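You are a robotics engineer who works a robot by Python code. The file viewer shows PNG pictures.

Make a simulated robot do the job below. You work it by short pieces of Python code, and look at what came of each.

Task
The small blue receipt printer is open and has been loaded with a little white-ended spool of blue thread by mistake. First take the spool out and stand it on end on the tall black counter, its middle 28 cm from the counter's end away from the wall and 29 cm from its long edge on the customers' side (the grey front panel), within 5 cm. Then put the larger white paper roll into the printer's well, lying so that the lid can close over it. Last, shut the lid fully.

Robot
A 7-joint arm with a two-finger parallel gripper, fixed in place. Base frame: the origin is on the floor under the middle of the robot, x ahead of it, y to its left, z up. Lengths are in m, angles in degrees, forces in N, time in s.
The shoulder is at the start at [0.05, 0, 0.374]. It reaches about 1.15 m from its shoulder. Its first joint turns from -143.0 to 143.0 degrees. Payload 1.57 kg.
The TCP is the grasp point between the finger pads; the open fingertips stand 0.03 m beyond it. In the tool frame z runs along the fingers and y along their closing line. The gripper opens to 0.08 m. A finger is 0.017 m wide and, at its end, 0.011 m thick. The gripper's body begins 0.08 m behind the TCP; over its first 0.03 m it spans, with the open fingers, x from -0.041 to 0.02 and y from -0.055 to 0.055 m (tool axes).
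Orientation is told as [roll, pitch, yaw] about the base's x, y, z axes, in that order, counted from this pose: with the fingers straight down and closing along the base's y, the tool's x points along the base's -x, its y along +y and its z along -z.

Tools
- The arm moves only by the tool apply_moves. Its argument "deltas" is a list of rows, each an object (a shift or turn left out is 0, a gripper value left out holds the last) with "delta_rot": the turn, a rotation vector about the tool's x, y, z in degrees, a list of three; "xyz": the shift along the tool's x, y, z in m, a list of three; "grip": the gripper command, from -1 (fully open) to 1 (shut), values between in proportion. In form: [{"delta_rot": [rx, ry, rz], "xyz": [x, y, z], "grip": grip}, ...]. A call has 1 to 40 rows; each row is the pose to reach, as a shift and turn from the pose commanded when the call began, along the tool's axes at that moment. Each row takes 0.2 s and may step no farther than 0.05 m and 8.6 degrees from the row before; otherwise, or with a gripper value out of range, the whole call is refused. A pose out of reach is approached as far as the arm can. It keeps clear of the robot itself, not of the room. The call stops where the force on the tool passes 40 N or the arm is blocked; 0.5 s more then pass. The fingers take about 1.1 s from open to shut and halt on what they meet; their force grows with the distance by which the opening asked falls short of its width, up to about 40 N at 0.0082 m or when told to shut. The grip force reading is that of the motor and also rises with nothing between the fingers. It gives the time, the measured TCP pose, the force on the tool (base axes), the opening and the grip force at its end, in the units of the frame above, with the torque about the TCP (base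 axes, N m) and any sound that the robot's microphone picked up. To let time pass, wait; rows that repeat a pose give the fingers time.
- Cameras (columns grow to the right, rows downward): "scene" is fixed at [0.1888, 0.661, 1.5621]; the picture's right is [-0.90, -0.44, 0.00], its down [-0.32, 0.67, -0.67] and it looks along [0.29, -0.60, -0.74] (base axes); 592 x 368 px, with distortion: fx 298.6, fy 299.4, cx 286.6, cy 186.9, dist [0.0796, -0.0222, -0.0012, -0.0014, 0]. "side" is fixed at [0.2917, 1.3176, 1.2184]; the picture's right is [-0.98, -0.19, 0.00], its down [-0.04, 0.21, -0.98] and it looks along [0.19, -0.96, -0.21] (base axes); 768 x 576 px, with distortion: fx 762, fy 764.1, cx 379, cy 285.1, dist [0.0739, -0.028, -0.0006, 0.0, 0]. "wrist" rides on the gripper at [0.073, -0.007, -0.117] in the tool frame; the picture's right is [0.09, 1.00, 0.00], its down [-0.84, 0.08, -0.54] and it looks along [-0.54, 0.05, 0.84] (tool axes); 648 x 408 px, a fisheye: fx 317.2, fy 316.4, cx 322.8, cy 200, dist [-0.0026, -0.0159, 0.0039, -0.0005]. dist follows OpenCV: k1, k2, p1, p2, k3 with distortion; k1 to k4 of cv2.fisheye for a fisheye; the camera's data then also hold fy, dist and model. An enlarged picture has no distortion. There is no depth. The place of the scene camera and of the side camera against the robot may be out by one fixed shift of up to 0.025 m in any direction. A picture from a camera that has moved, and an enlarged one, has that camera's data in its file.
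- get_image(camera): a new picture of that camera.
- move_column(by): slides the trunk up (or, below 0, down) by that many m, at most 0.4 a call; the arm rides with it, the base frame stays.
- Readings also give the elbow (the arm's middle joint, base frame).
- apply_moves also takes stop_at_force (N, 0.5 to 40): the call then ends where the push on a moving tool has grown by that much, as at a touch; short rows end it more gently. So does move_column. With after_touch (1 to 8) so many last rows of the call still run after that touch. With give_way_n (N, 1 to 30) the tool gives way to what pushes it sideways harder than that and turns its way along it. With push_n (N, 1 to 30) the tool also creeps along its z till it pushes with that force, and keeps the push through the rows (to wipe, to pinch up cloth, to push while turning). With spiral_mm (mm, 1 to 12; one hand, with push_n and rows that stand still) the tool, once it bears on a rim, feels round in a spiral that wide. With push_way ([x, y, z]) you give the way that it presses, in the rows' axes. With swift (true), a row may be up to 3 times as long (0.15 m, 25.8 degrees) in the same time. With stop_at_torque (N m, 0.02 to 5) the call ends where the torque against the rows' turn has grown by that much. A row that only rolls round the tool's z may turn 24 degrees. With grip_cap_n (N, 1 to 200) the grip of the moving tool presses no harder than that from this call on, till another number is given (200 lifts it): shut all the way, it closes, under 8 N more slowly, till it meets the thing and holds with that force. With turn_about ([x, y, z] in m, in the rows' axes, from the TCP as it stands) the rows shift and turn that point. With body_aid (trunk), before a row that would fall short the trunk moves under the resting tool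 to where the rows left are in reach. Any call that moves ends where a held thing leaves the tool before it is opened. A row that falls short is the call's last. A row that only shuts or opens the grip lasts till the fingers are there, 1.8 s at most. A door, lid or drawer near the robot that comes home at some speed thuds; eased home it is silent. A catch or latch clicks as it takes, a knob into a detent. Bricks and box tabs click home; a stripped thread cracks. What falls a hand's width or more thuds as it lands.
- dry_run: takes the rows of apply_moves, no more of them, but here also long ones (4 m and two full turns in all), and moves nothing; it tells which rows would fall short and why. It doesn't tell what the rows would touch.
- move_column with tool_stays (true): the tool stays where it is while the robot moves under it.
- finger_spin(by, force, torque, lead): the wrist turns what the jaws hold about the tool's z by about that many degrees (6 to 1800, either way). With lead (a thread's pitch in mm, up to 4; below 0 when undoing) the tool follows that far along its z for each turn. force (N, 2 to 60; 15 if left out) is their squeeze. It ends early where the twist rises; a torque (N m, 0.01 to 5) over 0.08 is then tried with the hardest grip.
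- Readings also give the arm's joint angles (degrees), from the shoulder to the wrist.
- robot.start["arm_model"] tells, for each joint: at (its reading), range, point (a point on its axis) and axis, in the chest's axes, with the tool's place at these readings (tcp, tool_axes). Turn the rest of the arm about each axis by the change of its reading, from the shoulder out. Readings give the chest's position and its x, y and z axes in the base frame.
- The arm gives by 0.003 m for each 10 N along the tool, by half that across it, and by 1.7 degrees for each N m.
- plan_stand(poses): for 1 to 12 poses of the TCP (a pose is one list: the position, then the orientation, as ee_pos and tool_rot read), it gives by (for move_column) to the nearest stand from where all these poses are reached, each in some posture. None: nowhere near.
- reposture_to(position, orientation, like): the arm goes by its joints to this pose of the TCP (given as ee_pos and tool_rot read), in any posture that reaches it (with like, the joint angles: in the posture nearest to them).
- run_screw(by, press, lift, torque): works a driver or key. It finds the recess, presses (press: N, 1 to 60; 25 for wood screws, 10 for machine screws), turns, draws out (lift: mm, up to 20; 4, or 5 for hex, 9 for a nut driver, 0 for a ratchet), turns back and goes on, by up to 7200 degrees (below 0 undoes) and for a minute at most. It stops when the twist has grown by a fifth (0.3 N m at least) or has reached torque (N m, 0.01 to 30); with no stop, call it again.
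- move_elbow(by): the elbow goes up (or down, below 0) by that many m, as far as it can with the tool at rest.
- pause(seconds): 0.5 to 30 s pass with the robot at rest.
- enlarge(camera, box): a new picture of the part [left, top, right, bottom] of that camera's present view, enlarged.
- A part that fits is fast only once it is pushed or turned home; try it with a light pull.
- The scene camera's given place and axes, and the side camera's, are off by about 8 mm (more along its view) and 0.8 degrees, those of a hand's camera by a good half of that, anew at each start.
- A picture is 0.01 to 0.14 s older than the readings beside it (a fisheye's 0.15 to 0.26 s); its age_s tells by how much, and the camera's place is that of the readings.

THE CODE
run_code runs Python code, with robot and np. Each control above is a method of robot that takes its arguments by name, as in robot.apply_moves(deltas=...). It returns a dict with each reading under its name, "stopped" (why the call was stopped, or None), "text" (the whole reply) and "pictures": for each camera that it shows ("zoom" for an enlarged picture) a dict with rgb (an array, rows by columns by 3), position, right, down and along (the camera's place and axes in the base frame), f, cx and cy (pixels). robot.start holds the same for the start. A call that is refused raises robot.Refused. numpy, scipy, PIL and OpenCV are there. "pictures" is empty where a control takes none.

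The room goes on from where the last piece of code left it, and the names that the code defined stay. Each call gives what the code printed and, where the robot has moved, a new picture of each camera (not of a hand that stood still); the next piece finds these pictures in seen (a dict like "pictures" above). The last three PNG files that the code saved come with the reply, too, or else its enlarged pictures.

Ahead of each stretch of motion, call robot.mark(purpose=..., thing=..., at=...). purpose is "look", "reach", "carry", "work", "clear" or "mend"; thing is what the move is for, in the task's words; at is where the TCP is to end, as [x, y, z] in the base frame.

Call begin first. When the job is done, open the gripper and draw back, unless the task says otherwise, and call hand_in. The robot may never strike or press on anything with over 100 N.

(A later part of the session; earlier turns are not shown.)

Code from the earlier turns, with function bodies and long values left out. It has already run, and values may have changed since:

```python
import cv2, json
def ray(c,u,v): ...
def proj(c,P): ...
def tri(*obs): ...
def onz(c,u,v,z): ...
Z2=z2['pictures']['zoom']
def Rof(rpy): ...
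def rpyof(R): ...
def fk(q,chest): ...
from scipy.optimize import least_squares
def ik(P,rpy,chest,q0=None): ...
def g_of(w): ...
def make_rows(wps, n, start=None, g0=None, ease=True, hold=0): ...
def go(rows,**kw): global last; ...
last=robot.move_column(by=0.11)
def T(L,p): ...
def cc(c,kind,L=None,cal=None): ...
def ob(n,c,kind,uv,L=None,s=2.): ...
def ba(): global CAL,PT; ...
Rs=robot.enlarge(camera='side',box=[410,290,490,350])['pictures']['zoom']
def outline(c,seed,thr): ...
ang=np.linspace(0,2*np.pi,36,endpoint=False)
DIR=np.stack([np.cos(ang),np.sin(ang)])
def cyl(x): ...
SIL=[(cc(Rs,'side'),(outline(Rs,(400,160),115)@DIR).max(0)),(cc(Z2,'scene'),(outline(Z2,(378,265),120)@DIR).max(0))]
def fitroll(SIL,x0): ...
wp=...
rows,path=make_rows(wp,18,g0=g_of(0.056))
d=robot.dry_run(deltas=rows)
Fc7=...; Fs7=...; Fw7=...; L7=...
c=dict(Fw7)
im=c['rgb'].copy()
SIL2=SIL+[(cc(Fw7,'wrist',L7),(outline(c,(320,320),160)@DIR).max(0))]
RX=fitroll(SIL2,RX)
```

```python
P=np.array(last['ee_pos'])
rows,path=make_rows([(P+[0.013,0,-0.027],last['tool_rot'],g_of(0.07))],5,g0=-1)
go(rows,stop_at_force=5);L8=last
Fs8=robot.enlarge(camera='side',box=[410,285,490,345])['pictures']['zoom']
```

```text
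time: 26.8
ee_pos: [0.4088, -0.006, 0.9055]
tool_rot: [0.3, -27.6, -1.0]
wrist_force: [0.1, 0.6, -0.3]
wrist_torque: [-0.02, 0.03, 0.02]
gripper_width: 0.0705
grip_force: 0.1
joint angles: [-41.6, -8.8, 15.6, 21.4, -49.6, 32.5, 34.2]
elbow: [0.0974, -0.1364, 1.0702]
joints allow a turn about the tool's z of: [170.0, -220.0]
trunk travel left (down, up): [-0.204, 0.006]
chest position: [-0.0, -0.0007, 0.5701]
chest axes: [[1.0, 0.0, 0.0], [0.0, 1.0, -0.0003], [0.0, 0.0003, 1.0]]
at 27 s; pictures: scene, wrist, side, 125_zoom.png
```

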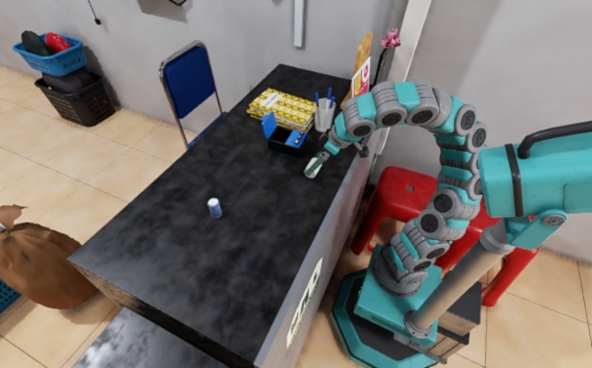

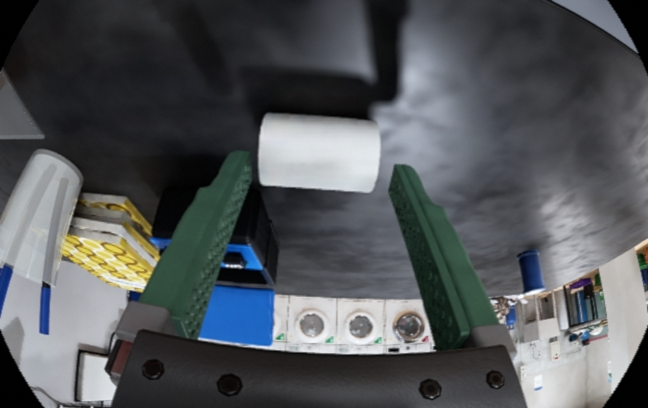

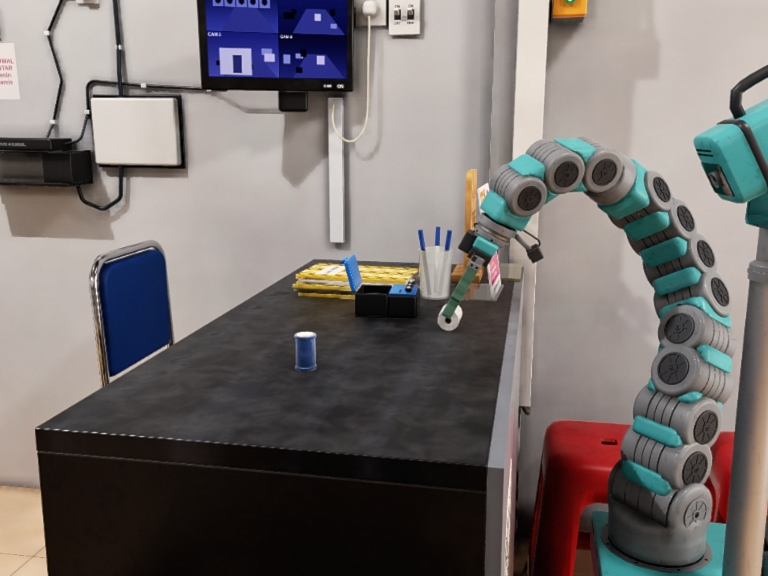

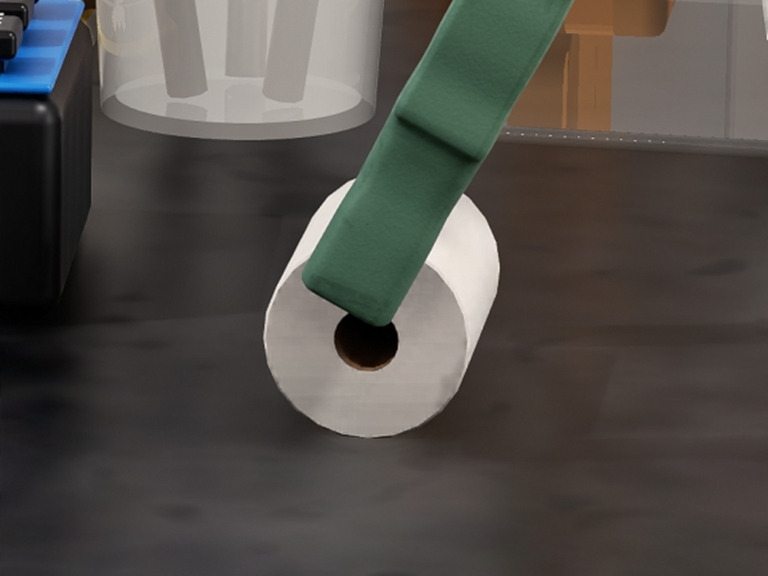

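```python
go([{'grip':1}],grip_cap_n=15);L9=last
Fs9=robot.enlarge(camera='side',box=[410,285,490,345])['pictures']['zoom']
Fc9=robot.enlarge(camera='scene',box=[255,108,325,158])['pictures']['zoom']
Fw9=robot.enlarge(camera='wrist',box=[195,50,455,230])['pictures']['zoom']
print((RX[:3]-L9['ee_pos'])@Rof(L9['tool_rot']))
```

```text
time: 28.5
ee_pos: [0.4088, -0.006, 0.9056]
tool_rot: [-0.2, -27.7, -0.3]
wrist_force: [0.6, -0.2, 0.4]
mean force: [0.11, 0.0, 0.05]
wrist_torque: [-0.07, -0.01, -0.04]
gripper_width: 0.0564
grip_force: 12.1
joint angles: [-41.5, -8.8, 15.5, 21.5, -49.7, 32.5, 33.9]
elbow: [0.0943, -0.1364, 1.0736]
joints allow a turn about the tool's z of: [170.0, -220.0]
trunk travel left (down, up): [-0.204, 0.006]
chest position: [-0.0, -0.0007, 0.5701]
chest axes: [[1.0, 0.0, 0.0], [0.0, 1.0, -0.0003], [0.0, 0.0003, 1.0]]
[ 0.0076 -0.0012  0.037 ]
at 28 s; pictures: scene, wrist, side, 128_zoom.png, 129_zoom.png, 130_zoom.png
```

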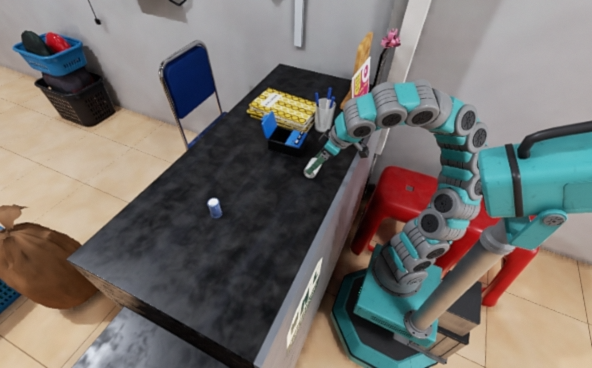

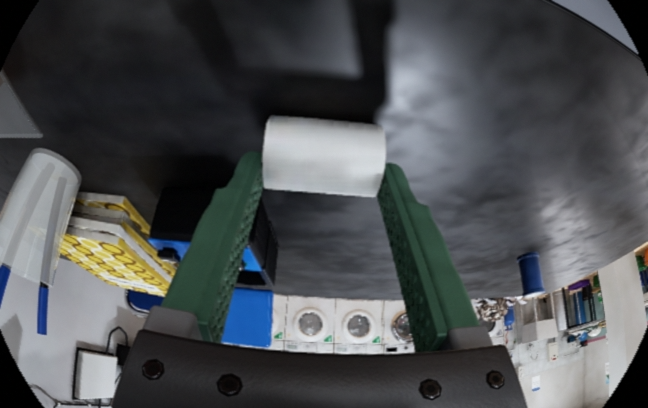

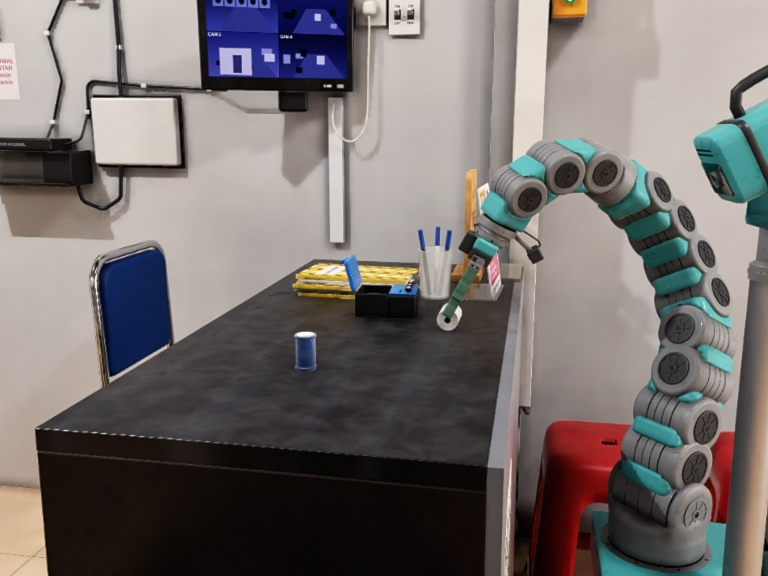

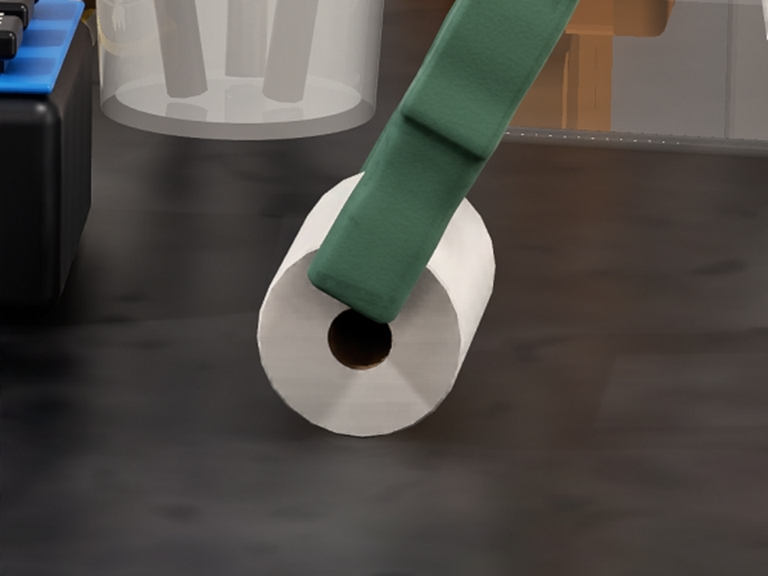

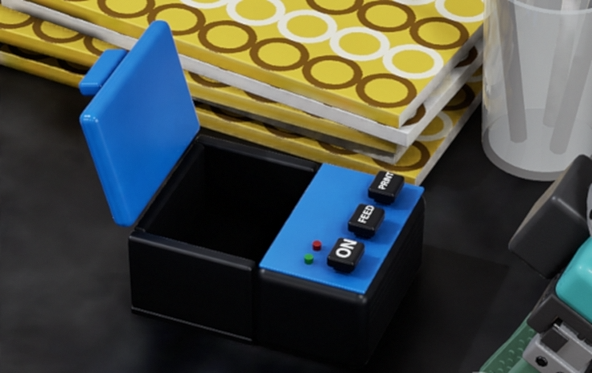

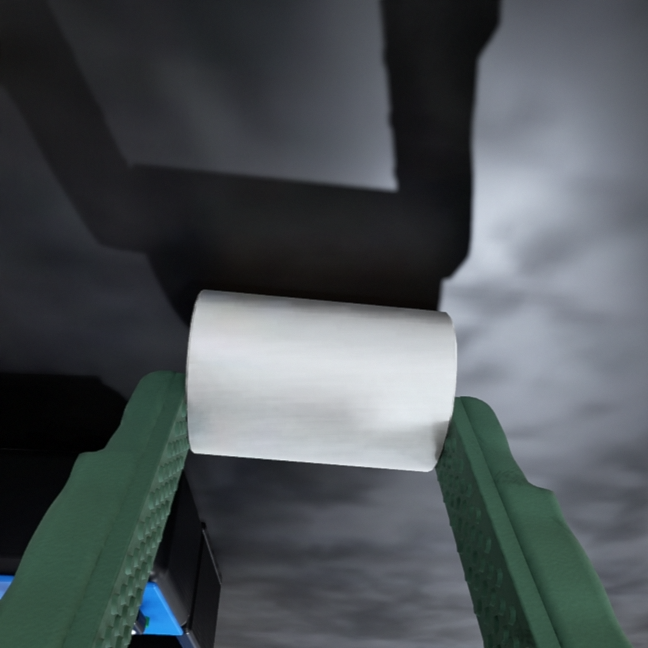

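```python
robot.mark(purpose='carry',thing='white paper roll',at=[0.56,-0.085,0.927])
wp=[([0.413,-0.009,0.945],[0,-28,0],None),([0.465,-0.045,0.982],[0,-29,2.5],None),([0.535,-0.083,0.98],[0,-29,4.3],None),([0.559,-0.085,0.959],[0,-28,4.3],None)]
rows,path=make_rows(wp,16)
d=robot.dry_run(deltas=rows);print(d['text'])
if 'every row is in reach' in d['text']:
    go(rows);L10=last
    Fs10=robot.enlarge(camera='side',box=[335,235,445,320])['pictures']['zoom']
    Fc10=robot.enlarge(camera='scene',box=[255,108,325,158])['pictures']['zoom']
    Fw10=robot.enlarge(camera='wrist',box=[215,50,445,230])['pictures']['zoom']
```

```text
every row is in reach
time: 33.1
ee_pos: [0.5571, -0.0884, 0.9592]
tool_rot: [0.3, -28.2, 4.2]
wrist_force: [-0.2, -0.4, -0.3]
wrist_torque: [-0.05, -0.02, 0.02]
gripper_width: 0.0564
grip_force: 12.2
joint angles: [-47.4, -0.6, 19.0, 7.6, -56.5, 35.3, -3.0]
elbow: [0.2227, -0.1015, 1.0758]
joints allow a turn about the tool's z of: [180.0, -180.0]
trunk travel left (down, up): [-0.204, 0.006]
chest position: [0.0018, 0.0002, 0.5702]
chest axes: [[1.0, 0.0, -0.0011], [0.0, 1.0, -0.0005], [0.0011, 0.0005, 1.0]]
at 33 s; pictures: scene, wrist, side, 134_zoom.png, 135_zoom.png, 136_zoom.png
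```

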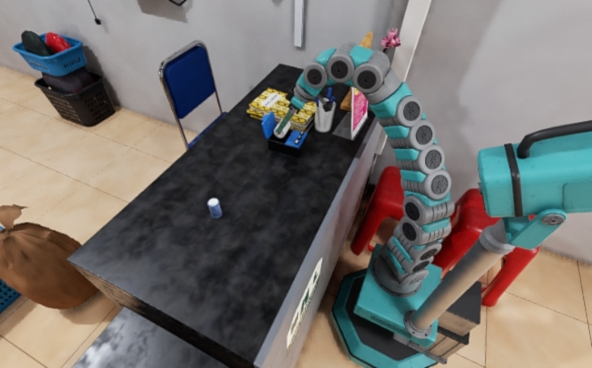

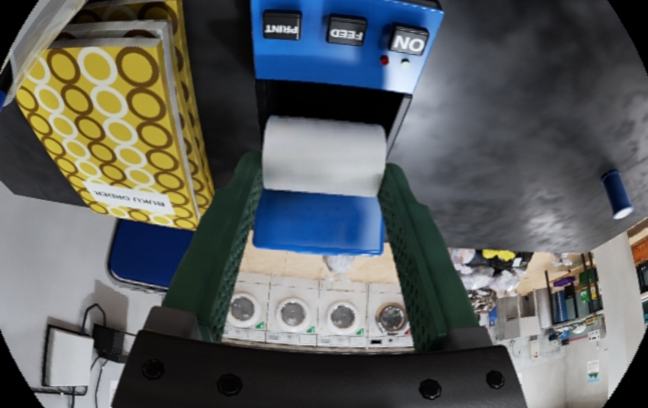

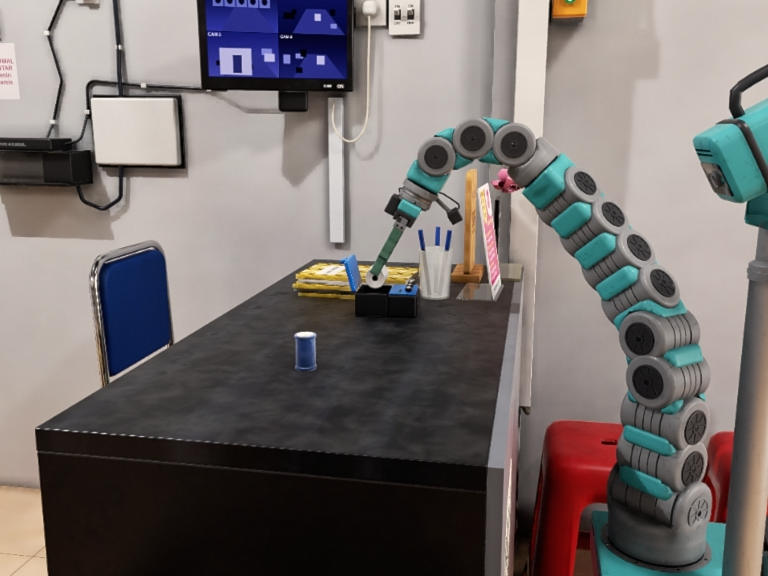

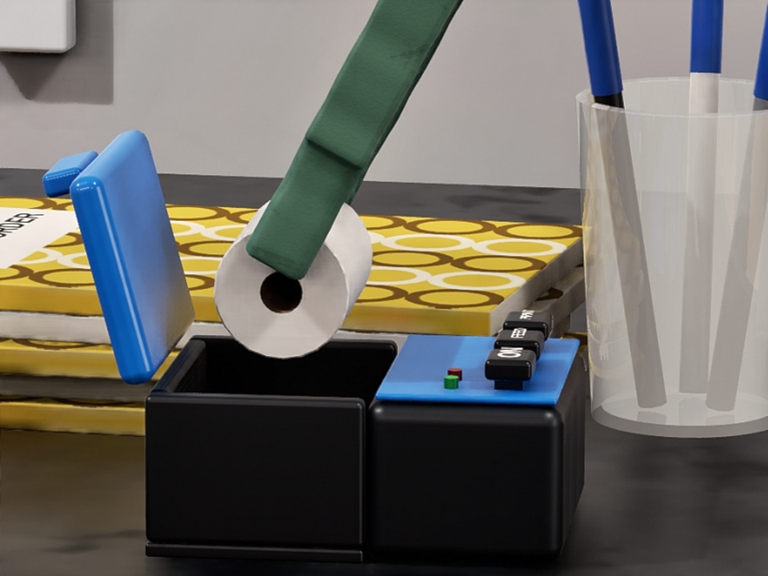

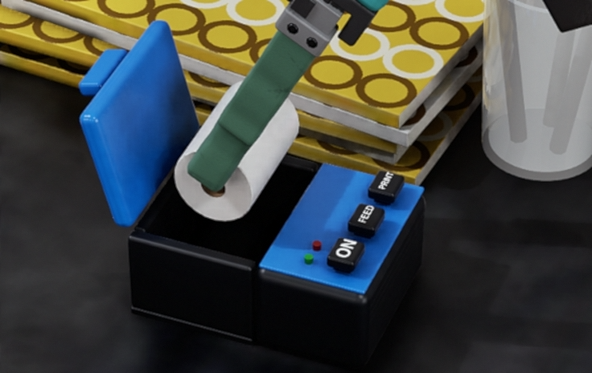

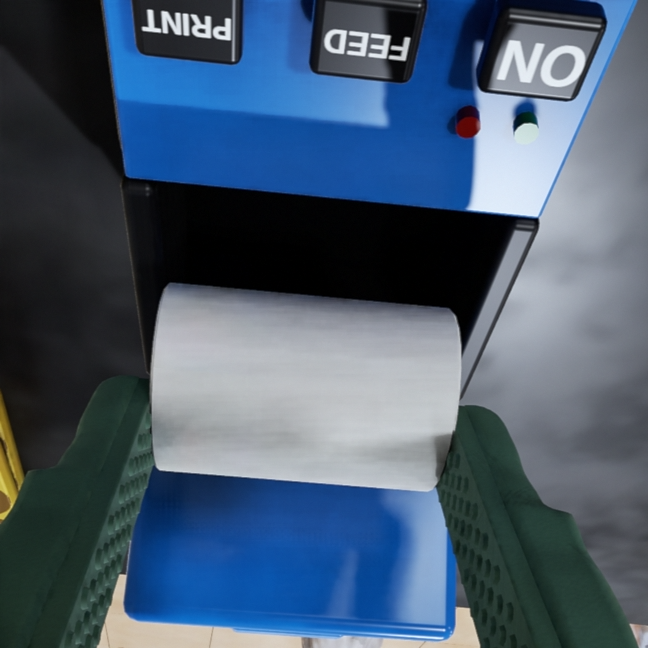

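```python
c=cc(Fw10,'wrist',L10)
a=onz(c,126,177,0.8974);b=onz(c,538,217,0.8974);print(a,b,(a+b)/2,(PT['bfl']+PT['bnl'])/2)
print('near end',tri((cc(Fs10,'side'),281,292),(cc(Fc10,'scene'),213,185)))
P=np.array(last['ee_pos'])
rows,path=make_rows([(P+[0.0015,0.003,-0.008],last['tool_rot'],None),(P+[0.0015,0.0032,-0.024],last['tool_rot'],None)],5,ease=False)
r2,_=make_rows([(P+[0.0015,0.0032,-0.036],last['tool_rot'],None)],1,ease=False)
A=np.array(rows[-1]['xyz']);B=np.array(r2[0]['xyz'])
rows+=[{'xyz':(A+(B-A)*k/7).tolist()} for k in range(1,8)]
go(rows,stop_at_force=2);L11=last
Fs11=robot.enlarge(camera='side',box=[335,235,445,320])['pictures']['zoom']
Fc11=robot.enlarge(camera='scene',box=[255,108,325,158])['pictures']['zoom']
Fw11=robot.enlarge(camera='wrist',box=[215,50,445,230])['pictures']['zoom']
```

```text
[ 0.544  -0.1249  0.8974] [ 0.5381 -0.0444  0.8974] [ 0.541  -0.0846  0.8974] [ 0.5416 -0.0861  0.8974]
near end (array([ 0.5683, -0.0604,  0.9228]), [0.0002, 0.0002])
time: 35.9
ee_pos: [0.559, -0.0838, 0.9272]
tool_rot: [0.5, -28.1, 3.8]
wrist_force: [0.6, 0.5, 0.2]
wrist_torque: [-0.01, -0.01, 0.0]
gripper_width: 0.0564
grip_force: 11.7
joint angles: [-44.3, -1.9, 20.6, 10.8, -57.1, 33.3, 2.3]
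elbow: [0.2181, -0.1202, 1.0627]
joints allow a turn about the tool's z of: [180.0, -190.0]
trunk travel left (down, up): [-0.205, 0.005]
chest position: [0.0017, 0.0001, 0.5702]
chest axes: [[1.0, 0.0, -0.0009], [0.0, 1.0, -0.0003], [0.0009, 0.0003, 1.0]]
stopped in row 11: the force on the tool changed by as much as was asked; the commanded pose now lies on the row's line, as far along as the tool got
at 36 s; pictures: scene, wrist, side, 139_zoom.png, 140_zoom.png, 141_zoom.png
```

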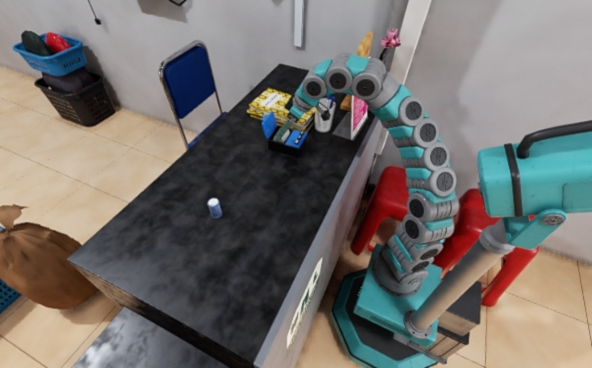

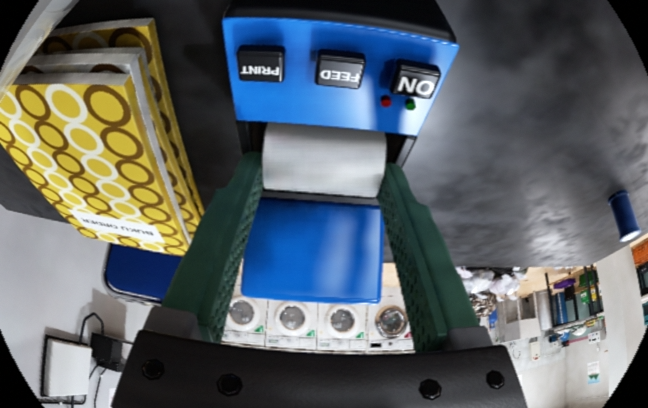

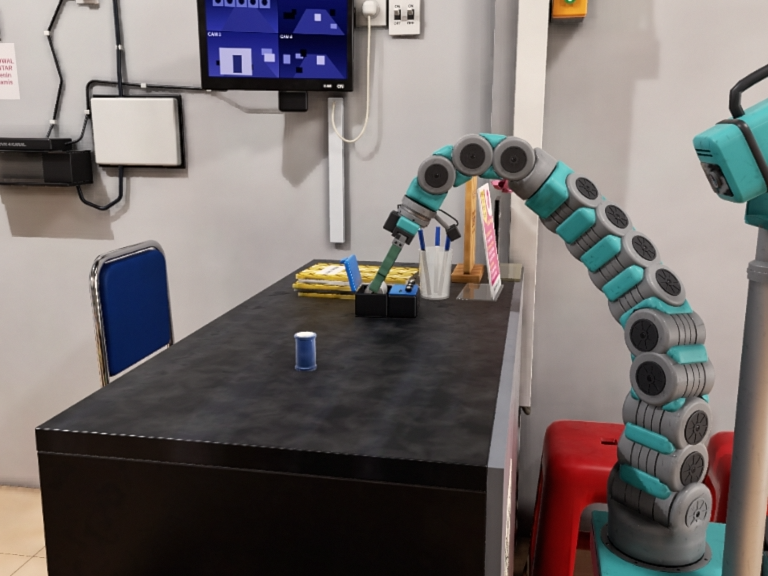

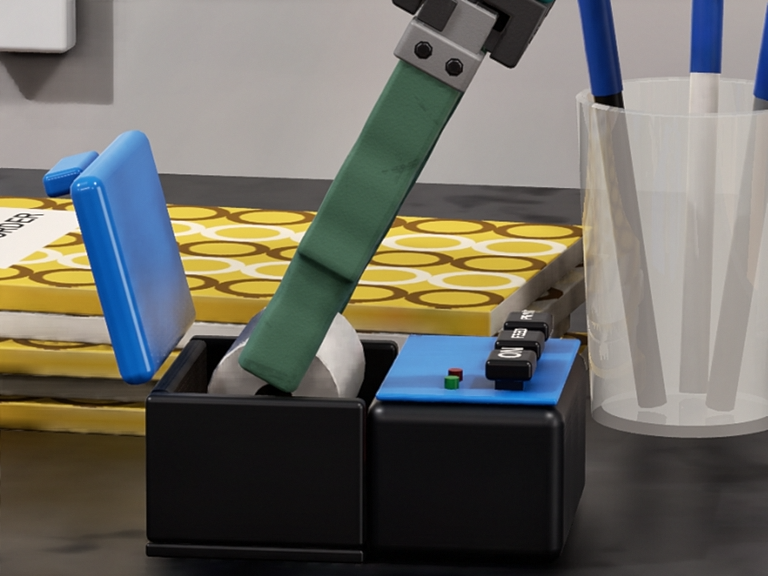

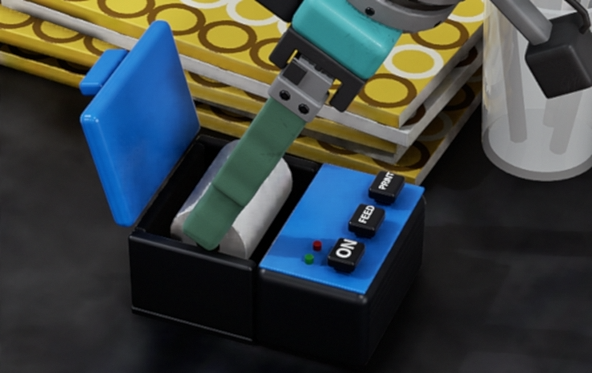

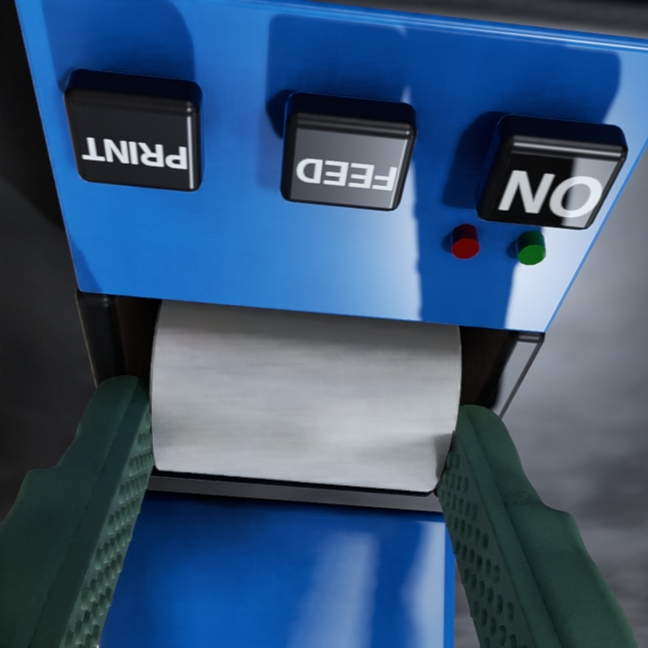

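```python
robot.mark(purpose='clear',thing='white paper roll',at=last['ee_pos'])
go([{'grip':g_of(0.063)}]);L12=last
Fs12=robot.enlarge(camera='side',box=[330,240,430,320])['pictures']['zoom']
Fc12=robot.enlarge(camera='scene',box=[255,108,325,158])['pictures']['zoom']
Fw12=robot.enlarge(camera='wrist',box=[200,90,450,330])['pictures']['zoom']
```

```text
time: 36.6
ee_pos: [0.5589, -0.0839, 0.9275]
tool_rot: [0.4, -28.0, 3.8]
wrist_force: [0.7, 0.0, 0.0]
mean force: [-0.02, 0.03, 0.02]
wrist_torque: [0.01, -0.03, 0.01]
gripper_width: 0.0631
grip_force: 0.1
joint angles: [-44.3, -1.9, 20.5, 10.7, -57.1, 33.3, 2.2]
elbow: [0.2181, -0.1202, 1.0627]
joints allow a turn about the tool's z of: [180.0, -190.0]
trunk travel left (down, up): [-0.205, 0.005]
chest position: [0.0017, 0.0001, 0.5702]
chest axes: [[1.0, 0.0, -0.0009], [0.0, 1.0, -0.0003], [0.0009, 0.0003, 1.0]]
at 37 s; pictures: scene, wrist, side, 144_zoom.png, 145_zoom.png, 146_zoom.png
```

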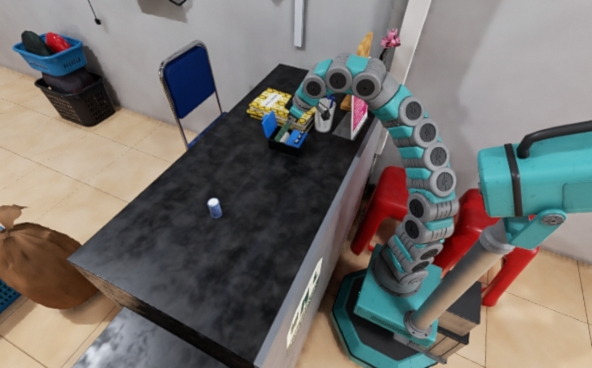

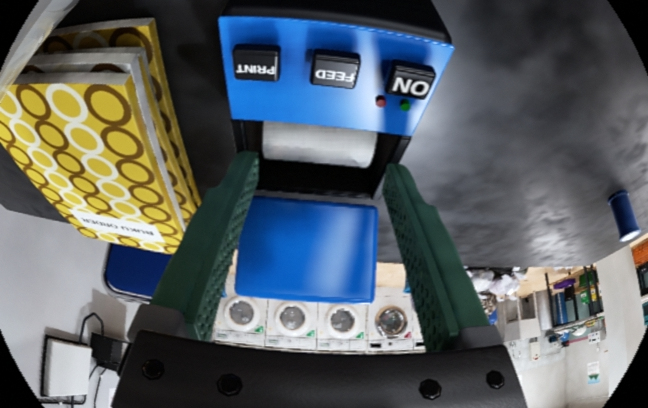

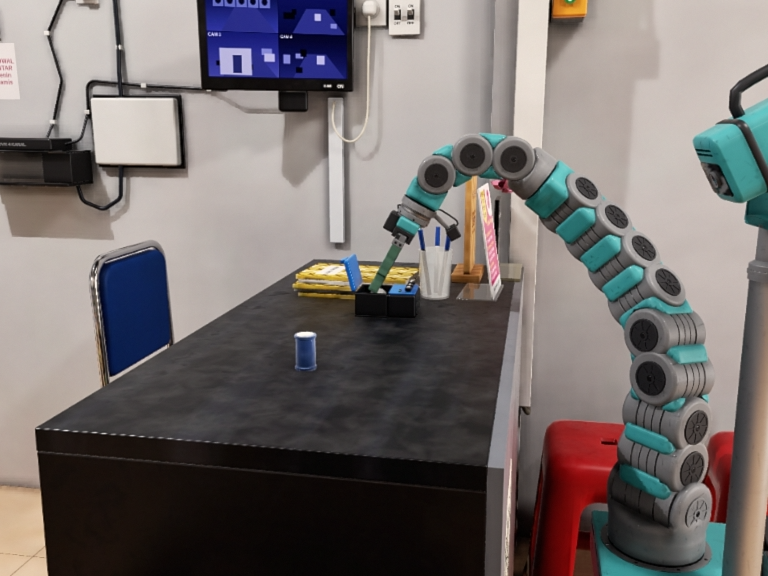

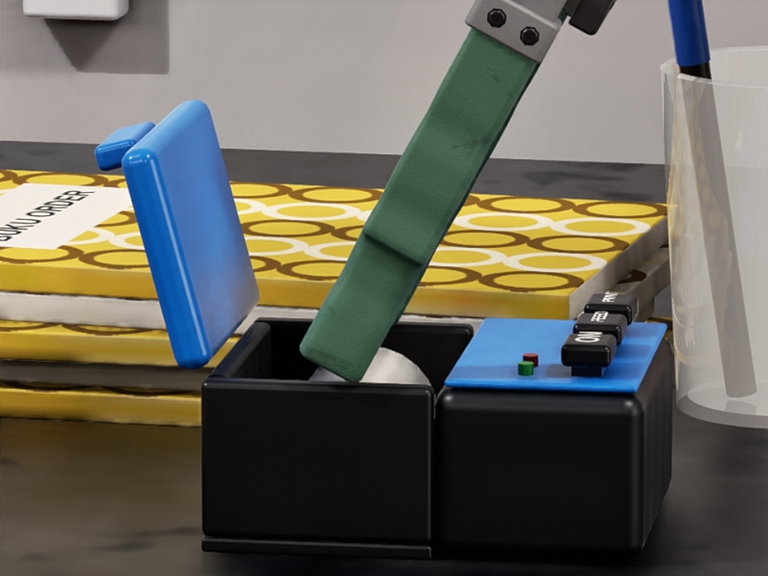

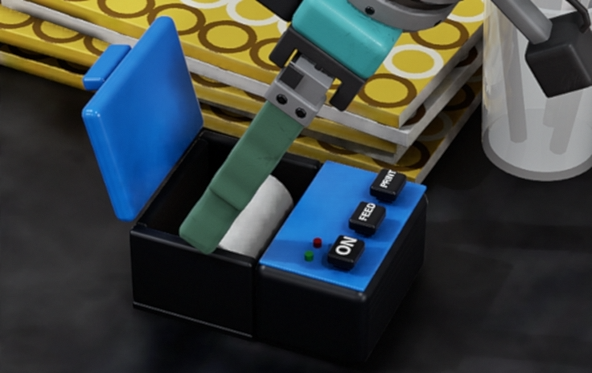

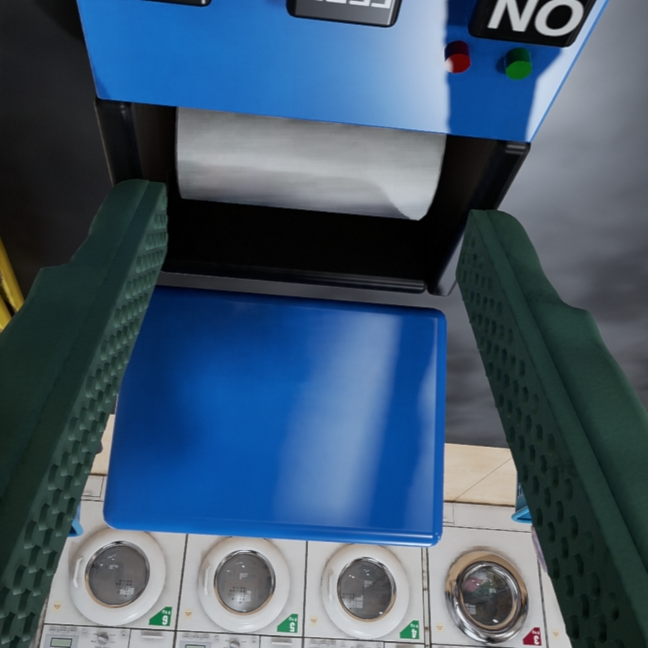

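```python
cs=cc(Fs12,'side');cq=cc(Fc12,'scene');cw=cc(Fw12,'wrist',L12)
bnl=tri((cs,444,385),(cq,260,265),(cw,530,141));bfl=tri((cs,486,319),(cq,324,161),(cw,98,96));print(bnl,bfl)
ltn=tri((cs,141,152),(cq,86,111),(cw,437,543));ltf=tri((cs,194,101),(cq,165,17),(cw,108,528));print(ltn,ltf)
vy=(bnl[0]-bfl[0])+(ltn[0]-ltf[0]);vy[2]=0;vy/=np.linalg.norm(vy);ux=np.array([vy[1],-vy[0],0]);YAW=np.degrees(np.arctan2(ux[1],ux[0]));print('yaw',YAW)
O=(bnl[0]+bfl[0])/2;O[2]=0;print(O)
def onv(c,uv,vv):
    o,d=ray(c,*uv);p=o+d*((vv-(o-O)@vy)/(d@vy));return np.array([(p-O)@ux,p[2]])
for n,uv,vv in [('lid bot outer',(178,362),.04),('lid bot inner',(210,358),.04),('lid bot',(194,368),.04),('top outer',(122,160),.04),('top inner',(157,153),.04),('top',(139,150),.04),('rim back',(202,384),.041),('rim front',(433,386),.041),('tab out top',(95,149),.013),('tab out bot',(101,170),.013)]:
    print(n,onv(cs,uv,vv))
for a,b in [((98,150),(85,80)),((140,123),(116,46))]:
    p=tri((cs,*a),(cq,*b));print('tab',p,(p[0]-O)@vy)
```

```text
(array([ 0.5397, -0.0476,  0.8973]), [0.0002, 0.0008, 0.0008]) (array([ 0.544 , -0.1286,  0.8974]), [0.0007, 0.0005, 0.0004])
(array([ 0.6205, -0.0441,  0.9568]), [0.0015, 0.0014, 0.0002]) (array([ 0.6238, -0.1234,  0.9568]), [0.001, 0.0003, 0.0013])
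yaw 2.6951256058310773
[ 0.5419 -0.0881  0.    ]
lid bot outer [0.07   0.9008]
lid bot inner [0.0615 0.9022]
lid bot [0.0658 0.8994]
top outer [0.0843 0.954 ]
top inner [0.0751 0.9561]
top [0.0798 0.9568]
rim back [0.0635 0.8954]
rim front [0.0027 0.8969]
tab out top [0.097  0.9516]
tab out bot [0.0954 0.946 ]
tab (array([ 0.6373, -0.0705,  0.9514]), [0.0001, 0.0001]) 0.013051157858711889
tab (array([ 0.6328, -0.0943,  0.9552]), [0.0013, 0.0013]) -0.01047869862562199
at 37 s; pictures: none, as the robot has not moved
```

```python
YAW=3.0
def poseK(u_,z_,pit,v_=0.):
    rpy=[0,pit,YAW];K=O+ux*u_+vy*v_+[0,0,z_]
    return K-Rof(rpy)@np.array([0.008,0,0.0295]),rpy
ks=[(0.034,0.935,-31,g_of(0.063)),(0.06,0.967,-36,g_of(0.046)),(0.092,0.966,-37,None),(0.099,0.946,-35,None)]
wp=[(*poseK(*k[:3]),k[3]) for k in ks]
for p in wp:
    q,e=ik(p[0],p[1],np.array([0,0,0.5695]),last['joint angles']);print(p[0],q.round(0),round(e,2))
rows,path=make_rows(wp,14,g0=g_of(0.063))
d=robot.dry_run(deltas=rows);print(d['text'])
if 'every row is in reach' in d['text']:
    robot.mark(purpose='reach',thing="printer's lid",at=wp[-1][0].tolist())
    go(rows);L13=last
    Fs13=robot.enlarge(camera='side',box=[315,225,435,320])['pictures']['zoom']
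    Fc13=robot.enlarge(camera='scene',box=[245,100,325,158])['pictures']['zoom']
    Fw13=robot.enlarge(camera='wrist',box=[200,20,450,230])['pictures']['zoom']
```

```text
[ 0.5675 -0.0869  0.9644] [ 16.   4.   0.   8.  10.  36. -14.] 0.0
[ 0.5909 -0.0858  0.9956] [ 16.   5.   0.   5.  12.  37. -11.] 0.0
[ 0.6224 -0.0844  0.9944] [15.  7.  0.  1. 12. 39. -9.] 0.19
[ 0.6304 -0.084   0.9748] [14.  8. -0.  1. 11. 39. -9.] 0.15
every row is in reach
time: 39.7
ee_pos: [0.6317, -0.0841, 0.9751]
tool_rot: [-0.1, -35.1, 3.2]
wrist_force: [0.8, -0.1, 0.7]
wrist_torque: [0.02, 0.0, -0.02]
gripper_width: 0.0456
grip_force: 0.0
joint angles: [-45.7, 5.0, 18.8, 1.8, -48.0, 34.2, -13.4]
elbow: [0.2809, -0.0491, 1.0627]
joints allow a turn about the tool's z of: [200.0, -160.0]
trunk travel left (down, up): [-0.205, 0.005]
chest position: [0.002, 0.0003, 0.5701]
chest axes: [[1.0, 0.0, -0.0014], [0.0, 1.0, -0.0007], [0.0014, 0.0007, 1.0]]
at 40 s; pictures: scene, wrist, side, 150_zoom.png, 151_zoom.png, 152_zoom.png
```

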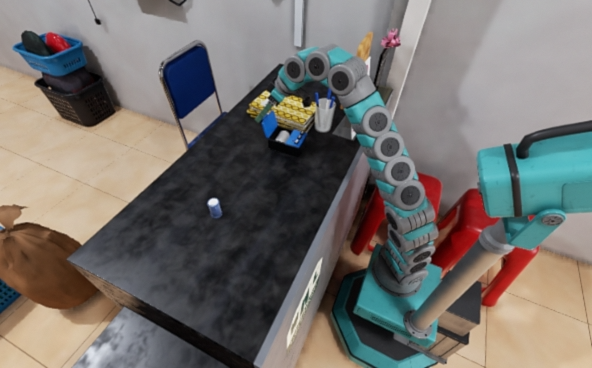

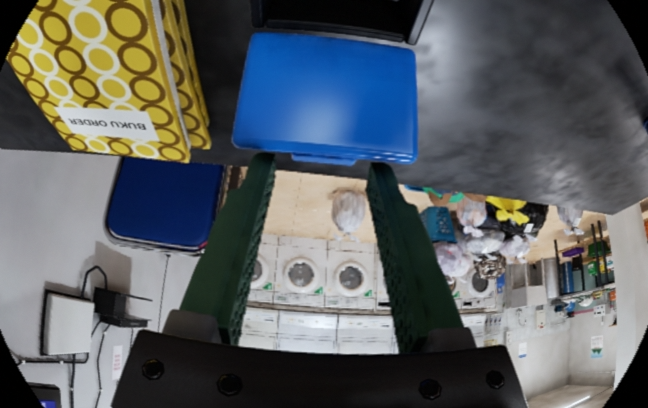

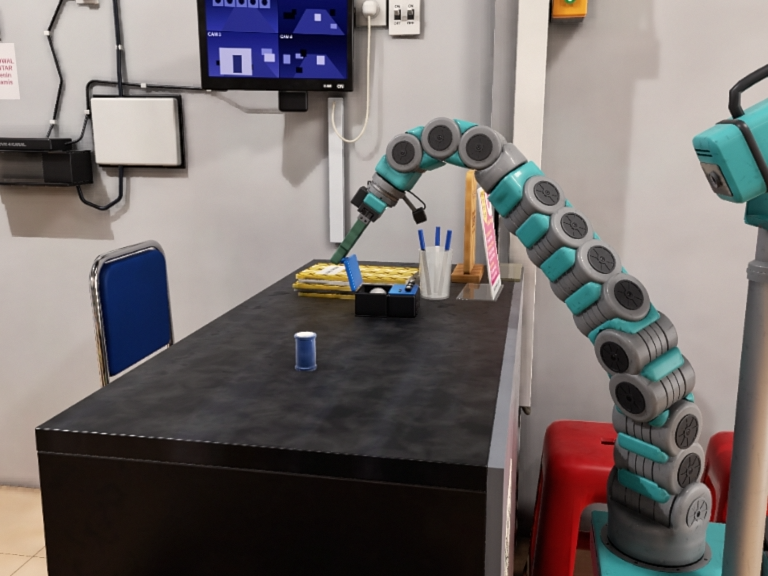

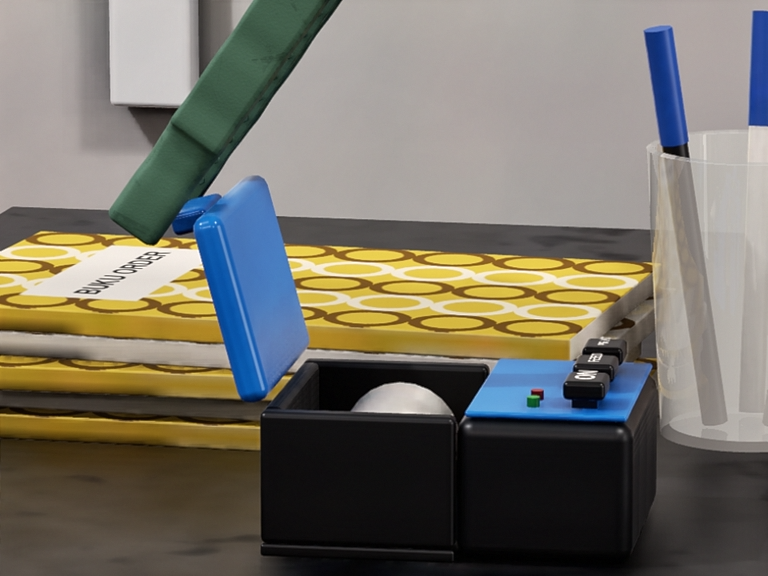

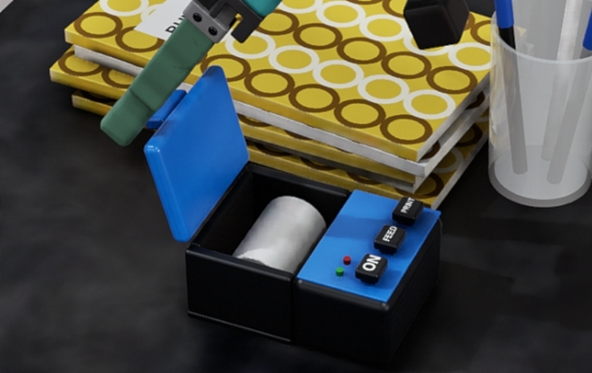

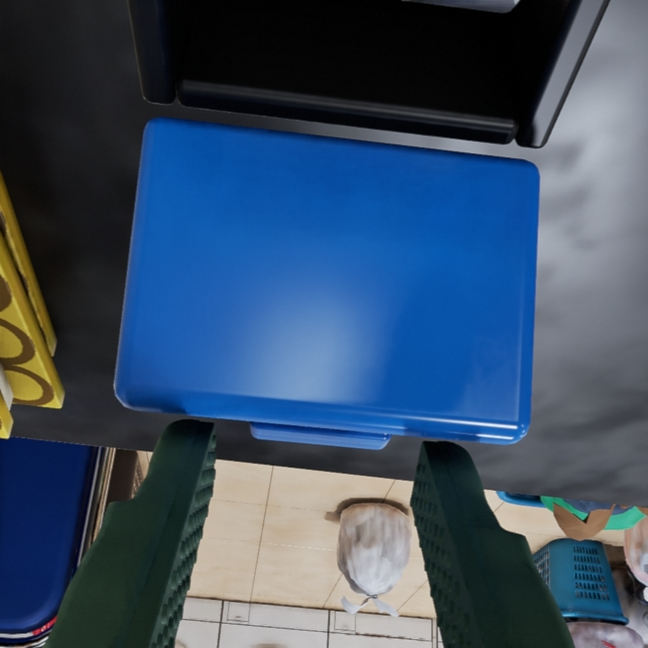

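```python
H=np.array([0.063,0.898])
def Karc(phi,pit,s,H=H,t=0.0065,Lr=0.0615):
    f=np.radians(phi);er=np.array([-np.cos(f),np.sin(f)]);en=np.array([np.sin(f),np.cos(f)]);a=np.radians(-pit)
    E=H+Lr*er+t*en
    return E+s*np.array([np.sin(a),-np.cos(a)]) if phi>=90+pit else E-s*er
ks=[(104,-35,.016),(95,-34,.0155),(85,-33,.015),(75,-32,.014),(65,-31,.013),(55,-30,.012),(45,-29,.012)]
wp=[(*poseK(*Karc(*k),k[1]),None) for k in ks]
for k in ks:print(k,Karc(*k))
rows,path=make_rows(wp,14,ease=False)
d=robot.dry_run(deltas=rows);print(d['text'])
if 'every row is in reach' in d['text']:
    robot.mark(purpose='work',thing="printer's lid",at=poseK(*Karc(0,-26,.012),-26)[0].tolist())
    go(rows,stop_at_force=4);L14=last
    Fs14=robot.enlarge(camera='side',box=[315,225,435,320])['pictures']['zoom']
    Fc14=robot.enlarge(camera='scene',box=[245,100,325,158])['pictures']['zoom']
```

```text
(104, -35, 0.016) [0.0934 0.943 ]
(95, -34, 0.0155) [0.0835 0.9458]
(85, -33, 0.015) [0.0723 0.9473]
(75, -32, 0.014) [0.0608 0.9472]
(65, -31, 0.013) [0.0496 0.9453]
(55, -30, 0.012) [0.0399 0.9423]
(45, -29, 0.012) [0.0326 0.9376]
every row is in reach
time: 40.8
ee_pos: [0.6274, -0.0842, 0.9702]
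tool_rot: [-0.1, -35.1, 3.2]
wrist_force: [0.3, 0.0, 0.1]
wrist_torque: [0.01, -0.01, 0.01]
gripper_width: 0.0456
grip_force: 0.1
joint angles: [-45.3, 3.7, 19.0, 3.8, -49.6, 33.2, -10.1]
elbow: [0.2697, -0.0612, 1.0688]
joints allow a turn about the tool's z of: [200.0, -160.0]
trunk travel left (down, up): [-0.205, 0.005]
chest position: [0.0019, 0.0002, 0.5701]
chest axes: [[1.0, 0.0, -0.0012], [0.0, 1.0, -0.0006], [0.0012, 0.0006, 1.0]]
stopped in row 3: the force on the tool changed by as much as was asked; the commanded pose now lies on the row's line, as far along as the tool got
at 41 s; pictures: scene, wrist, side, 156_zoom.png, 157_zoom.png
```

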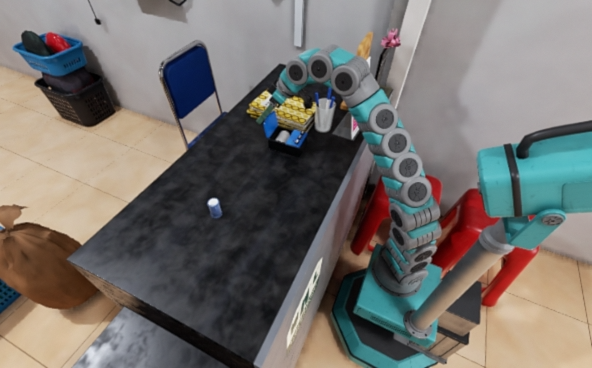

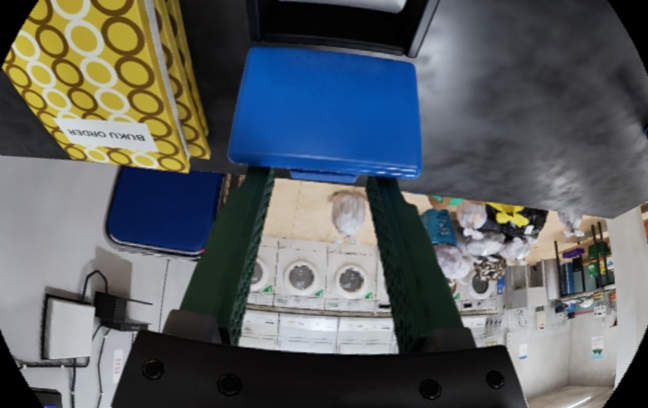

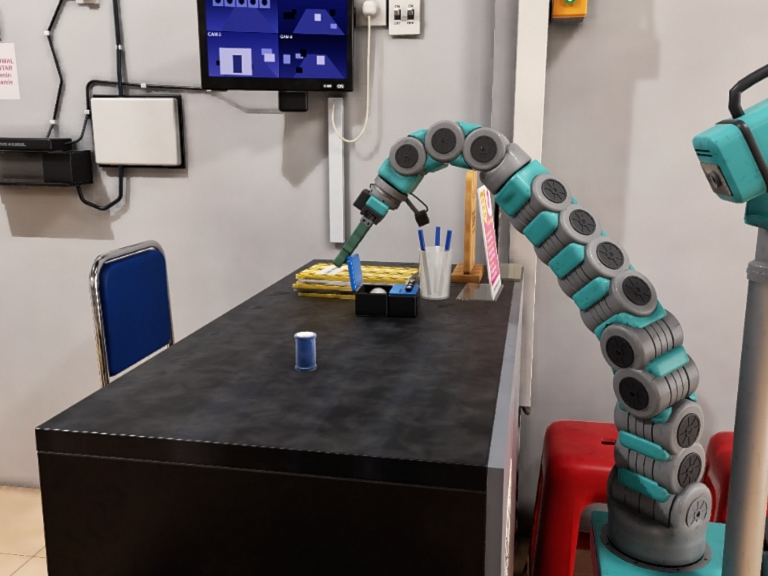

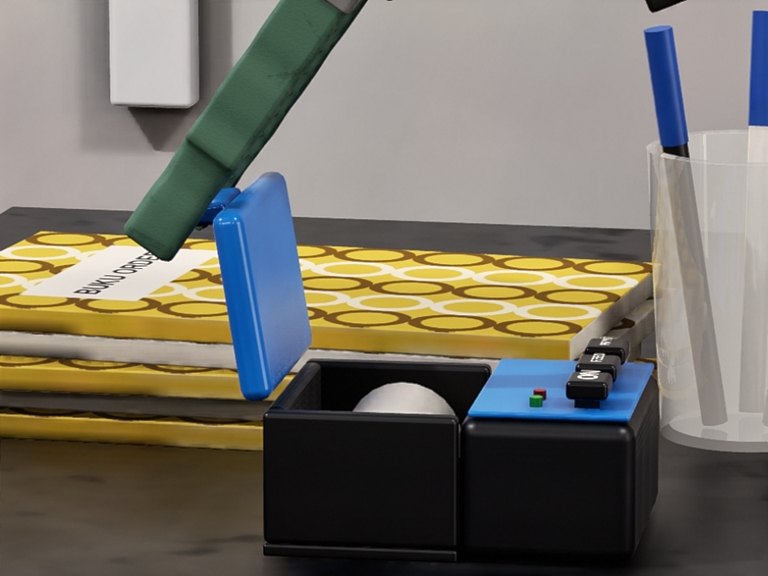

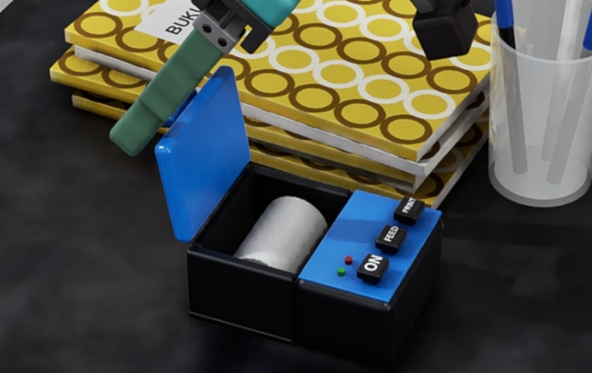

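```python
O=O-ux*0.0008
ks=[(90,-34,.014),(80,-33,.012),(70,-32,.0105),(58,-31,.01),(45,-30,.01)]
wp=[(*poseK(*Karc(*k),k[1]),None) for k in ks]
for k,p in zip(ks,wp):print(k,Karc(*k),p[0])
rows,path=make_rows(wp,12,ease=False)
d=robot.dry_run(deltas=rows);print(d['text'])
if 'every row is in reach' in d['text']:
    go(rows,stop_at_force=6);L15=last
    Fs15=robot.enlarge(camera='side',box=[315,225,435,320])['pictures']['zoom']
    Fc15=robot.enlarge(camera='scene',box=[245,100,325,158])['pictures']['zoom']
```

```text
(90, -34, 0.014) [0.0773 0.9479] [ 0.6085 -0.085   0.9768]
(80, -33, 0.012) [0.0653 0.9496] [ 0.5969 -0.0855  0.9787]
(70, -32, 0.0105) [0.0536 0.9491] [ 0.5858 -0.0861  0.9784]
(58, -31, 0.01) [0.0412 0.9451] [ 0.5739 -0.0866  0.9745]
(45, -30, 0.01) [0.0312 0.939 ] [ 0.5644 -0.0871  0.9686]
every row is in reach
time: 43.8
ee_pos: [0.5627, -0.0864, 0.9688]
tool_rot: [0.2, -29.7, 2.7]
wrist_force: [-1.0, 0.1, -0.1]
wrist_torque: [0.03, 0.01, -0.01]
gripper_width: 0.0456
grip_force: 0.1
joint angles: [-42.4, 0.5, 17.6, 7.5, -50.8, 34.8, -3.2]
elbow: [0.2208, -0.0905, 1.0805]
joints allow a turn about the tool's z of: [180.0, -170.0]
trunk travel left (down, up): [-0.205, 0.005]
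chest position: [0.0017, 0.0001, 0.5701]
chest axes: [[1.0, 0.0, -0.0009], [0.0, 1.0, -0.0004], [0.0009, 0.0004, 1.0]]
at 44 s; pictures: scene, wrist, side, 161_zoom.png, 162_zoom.png
```

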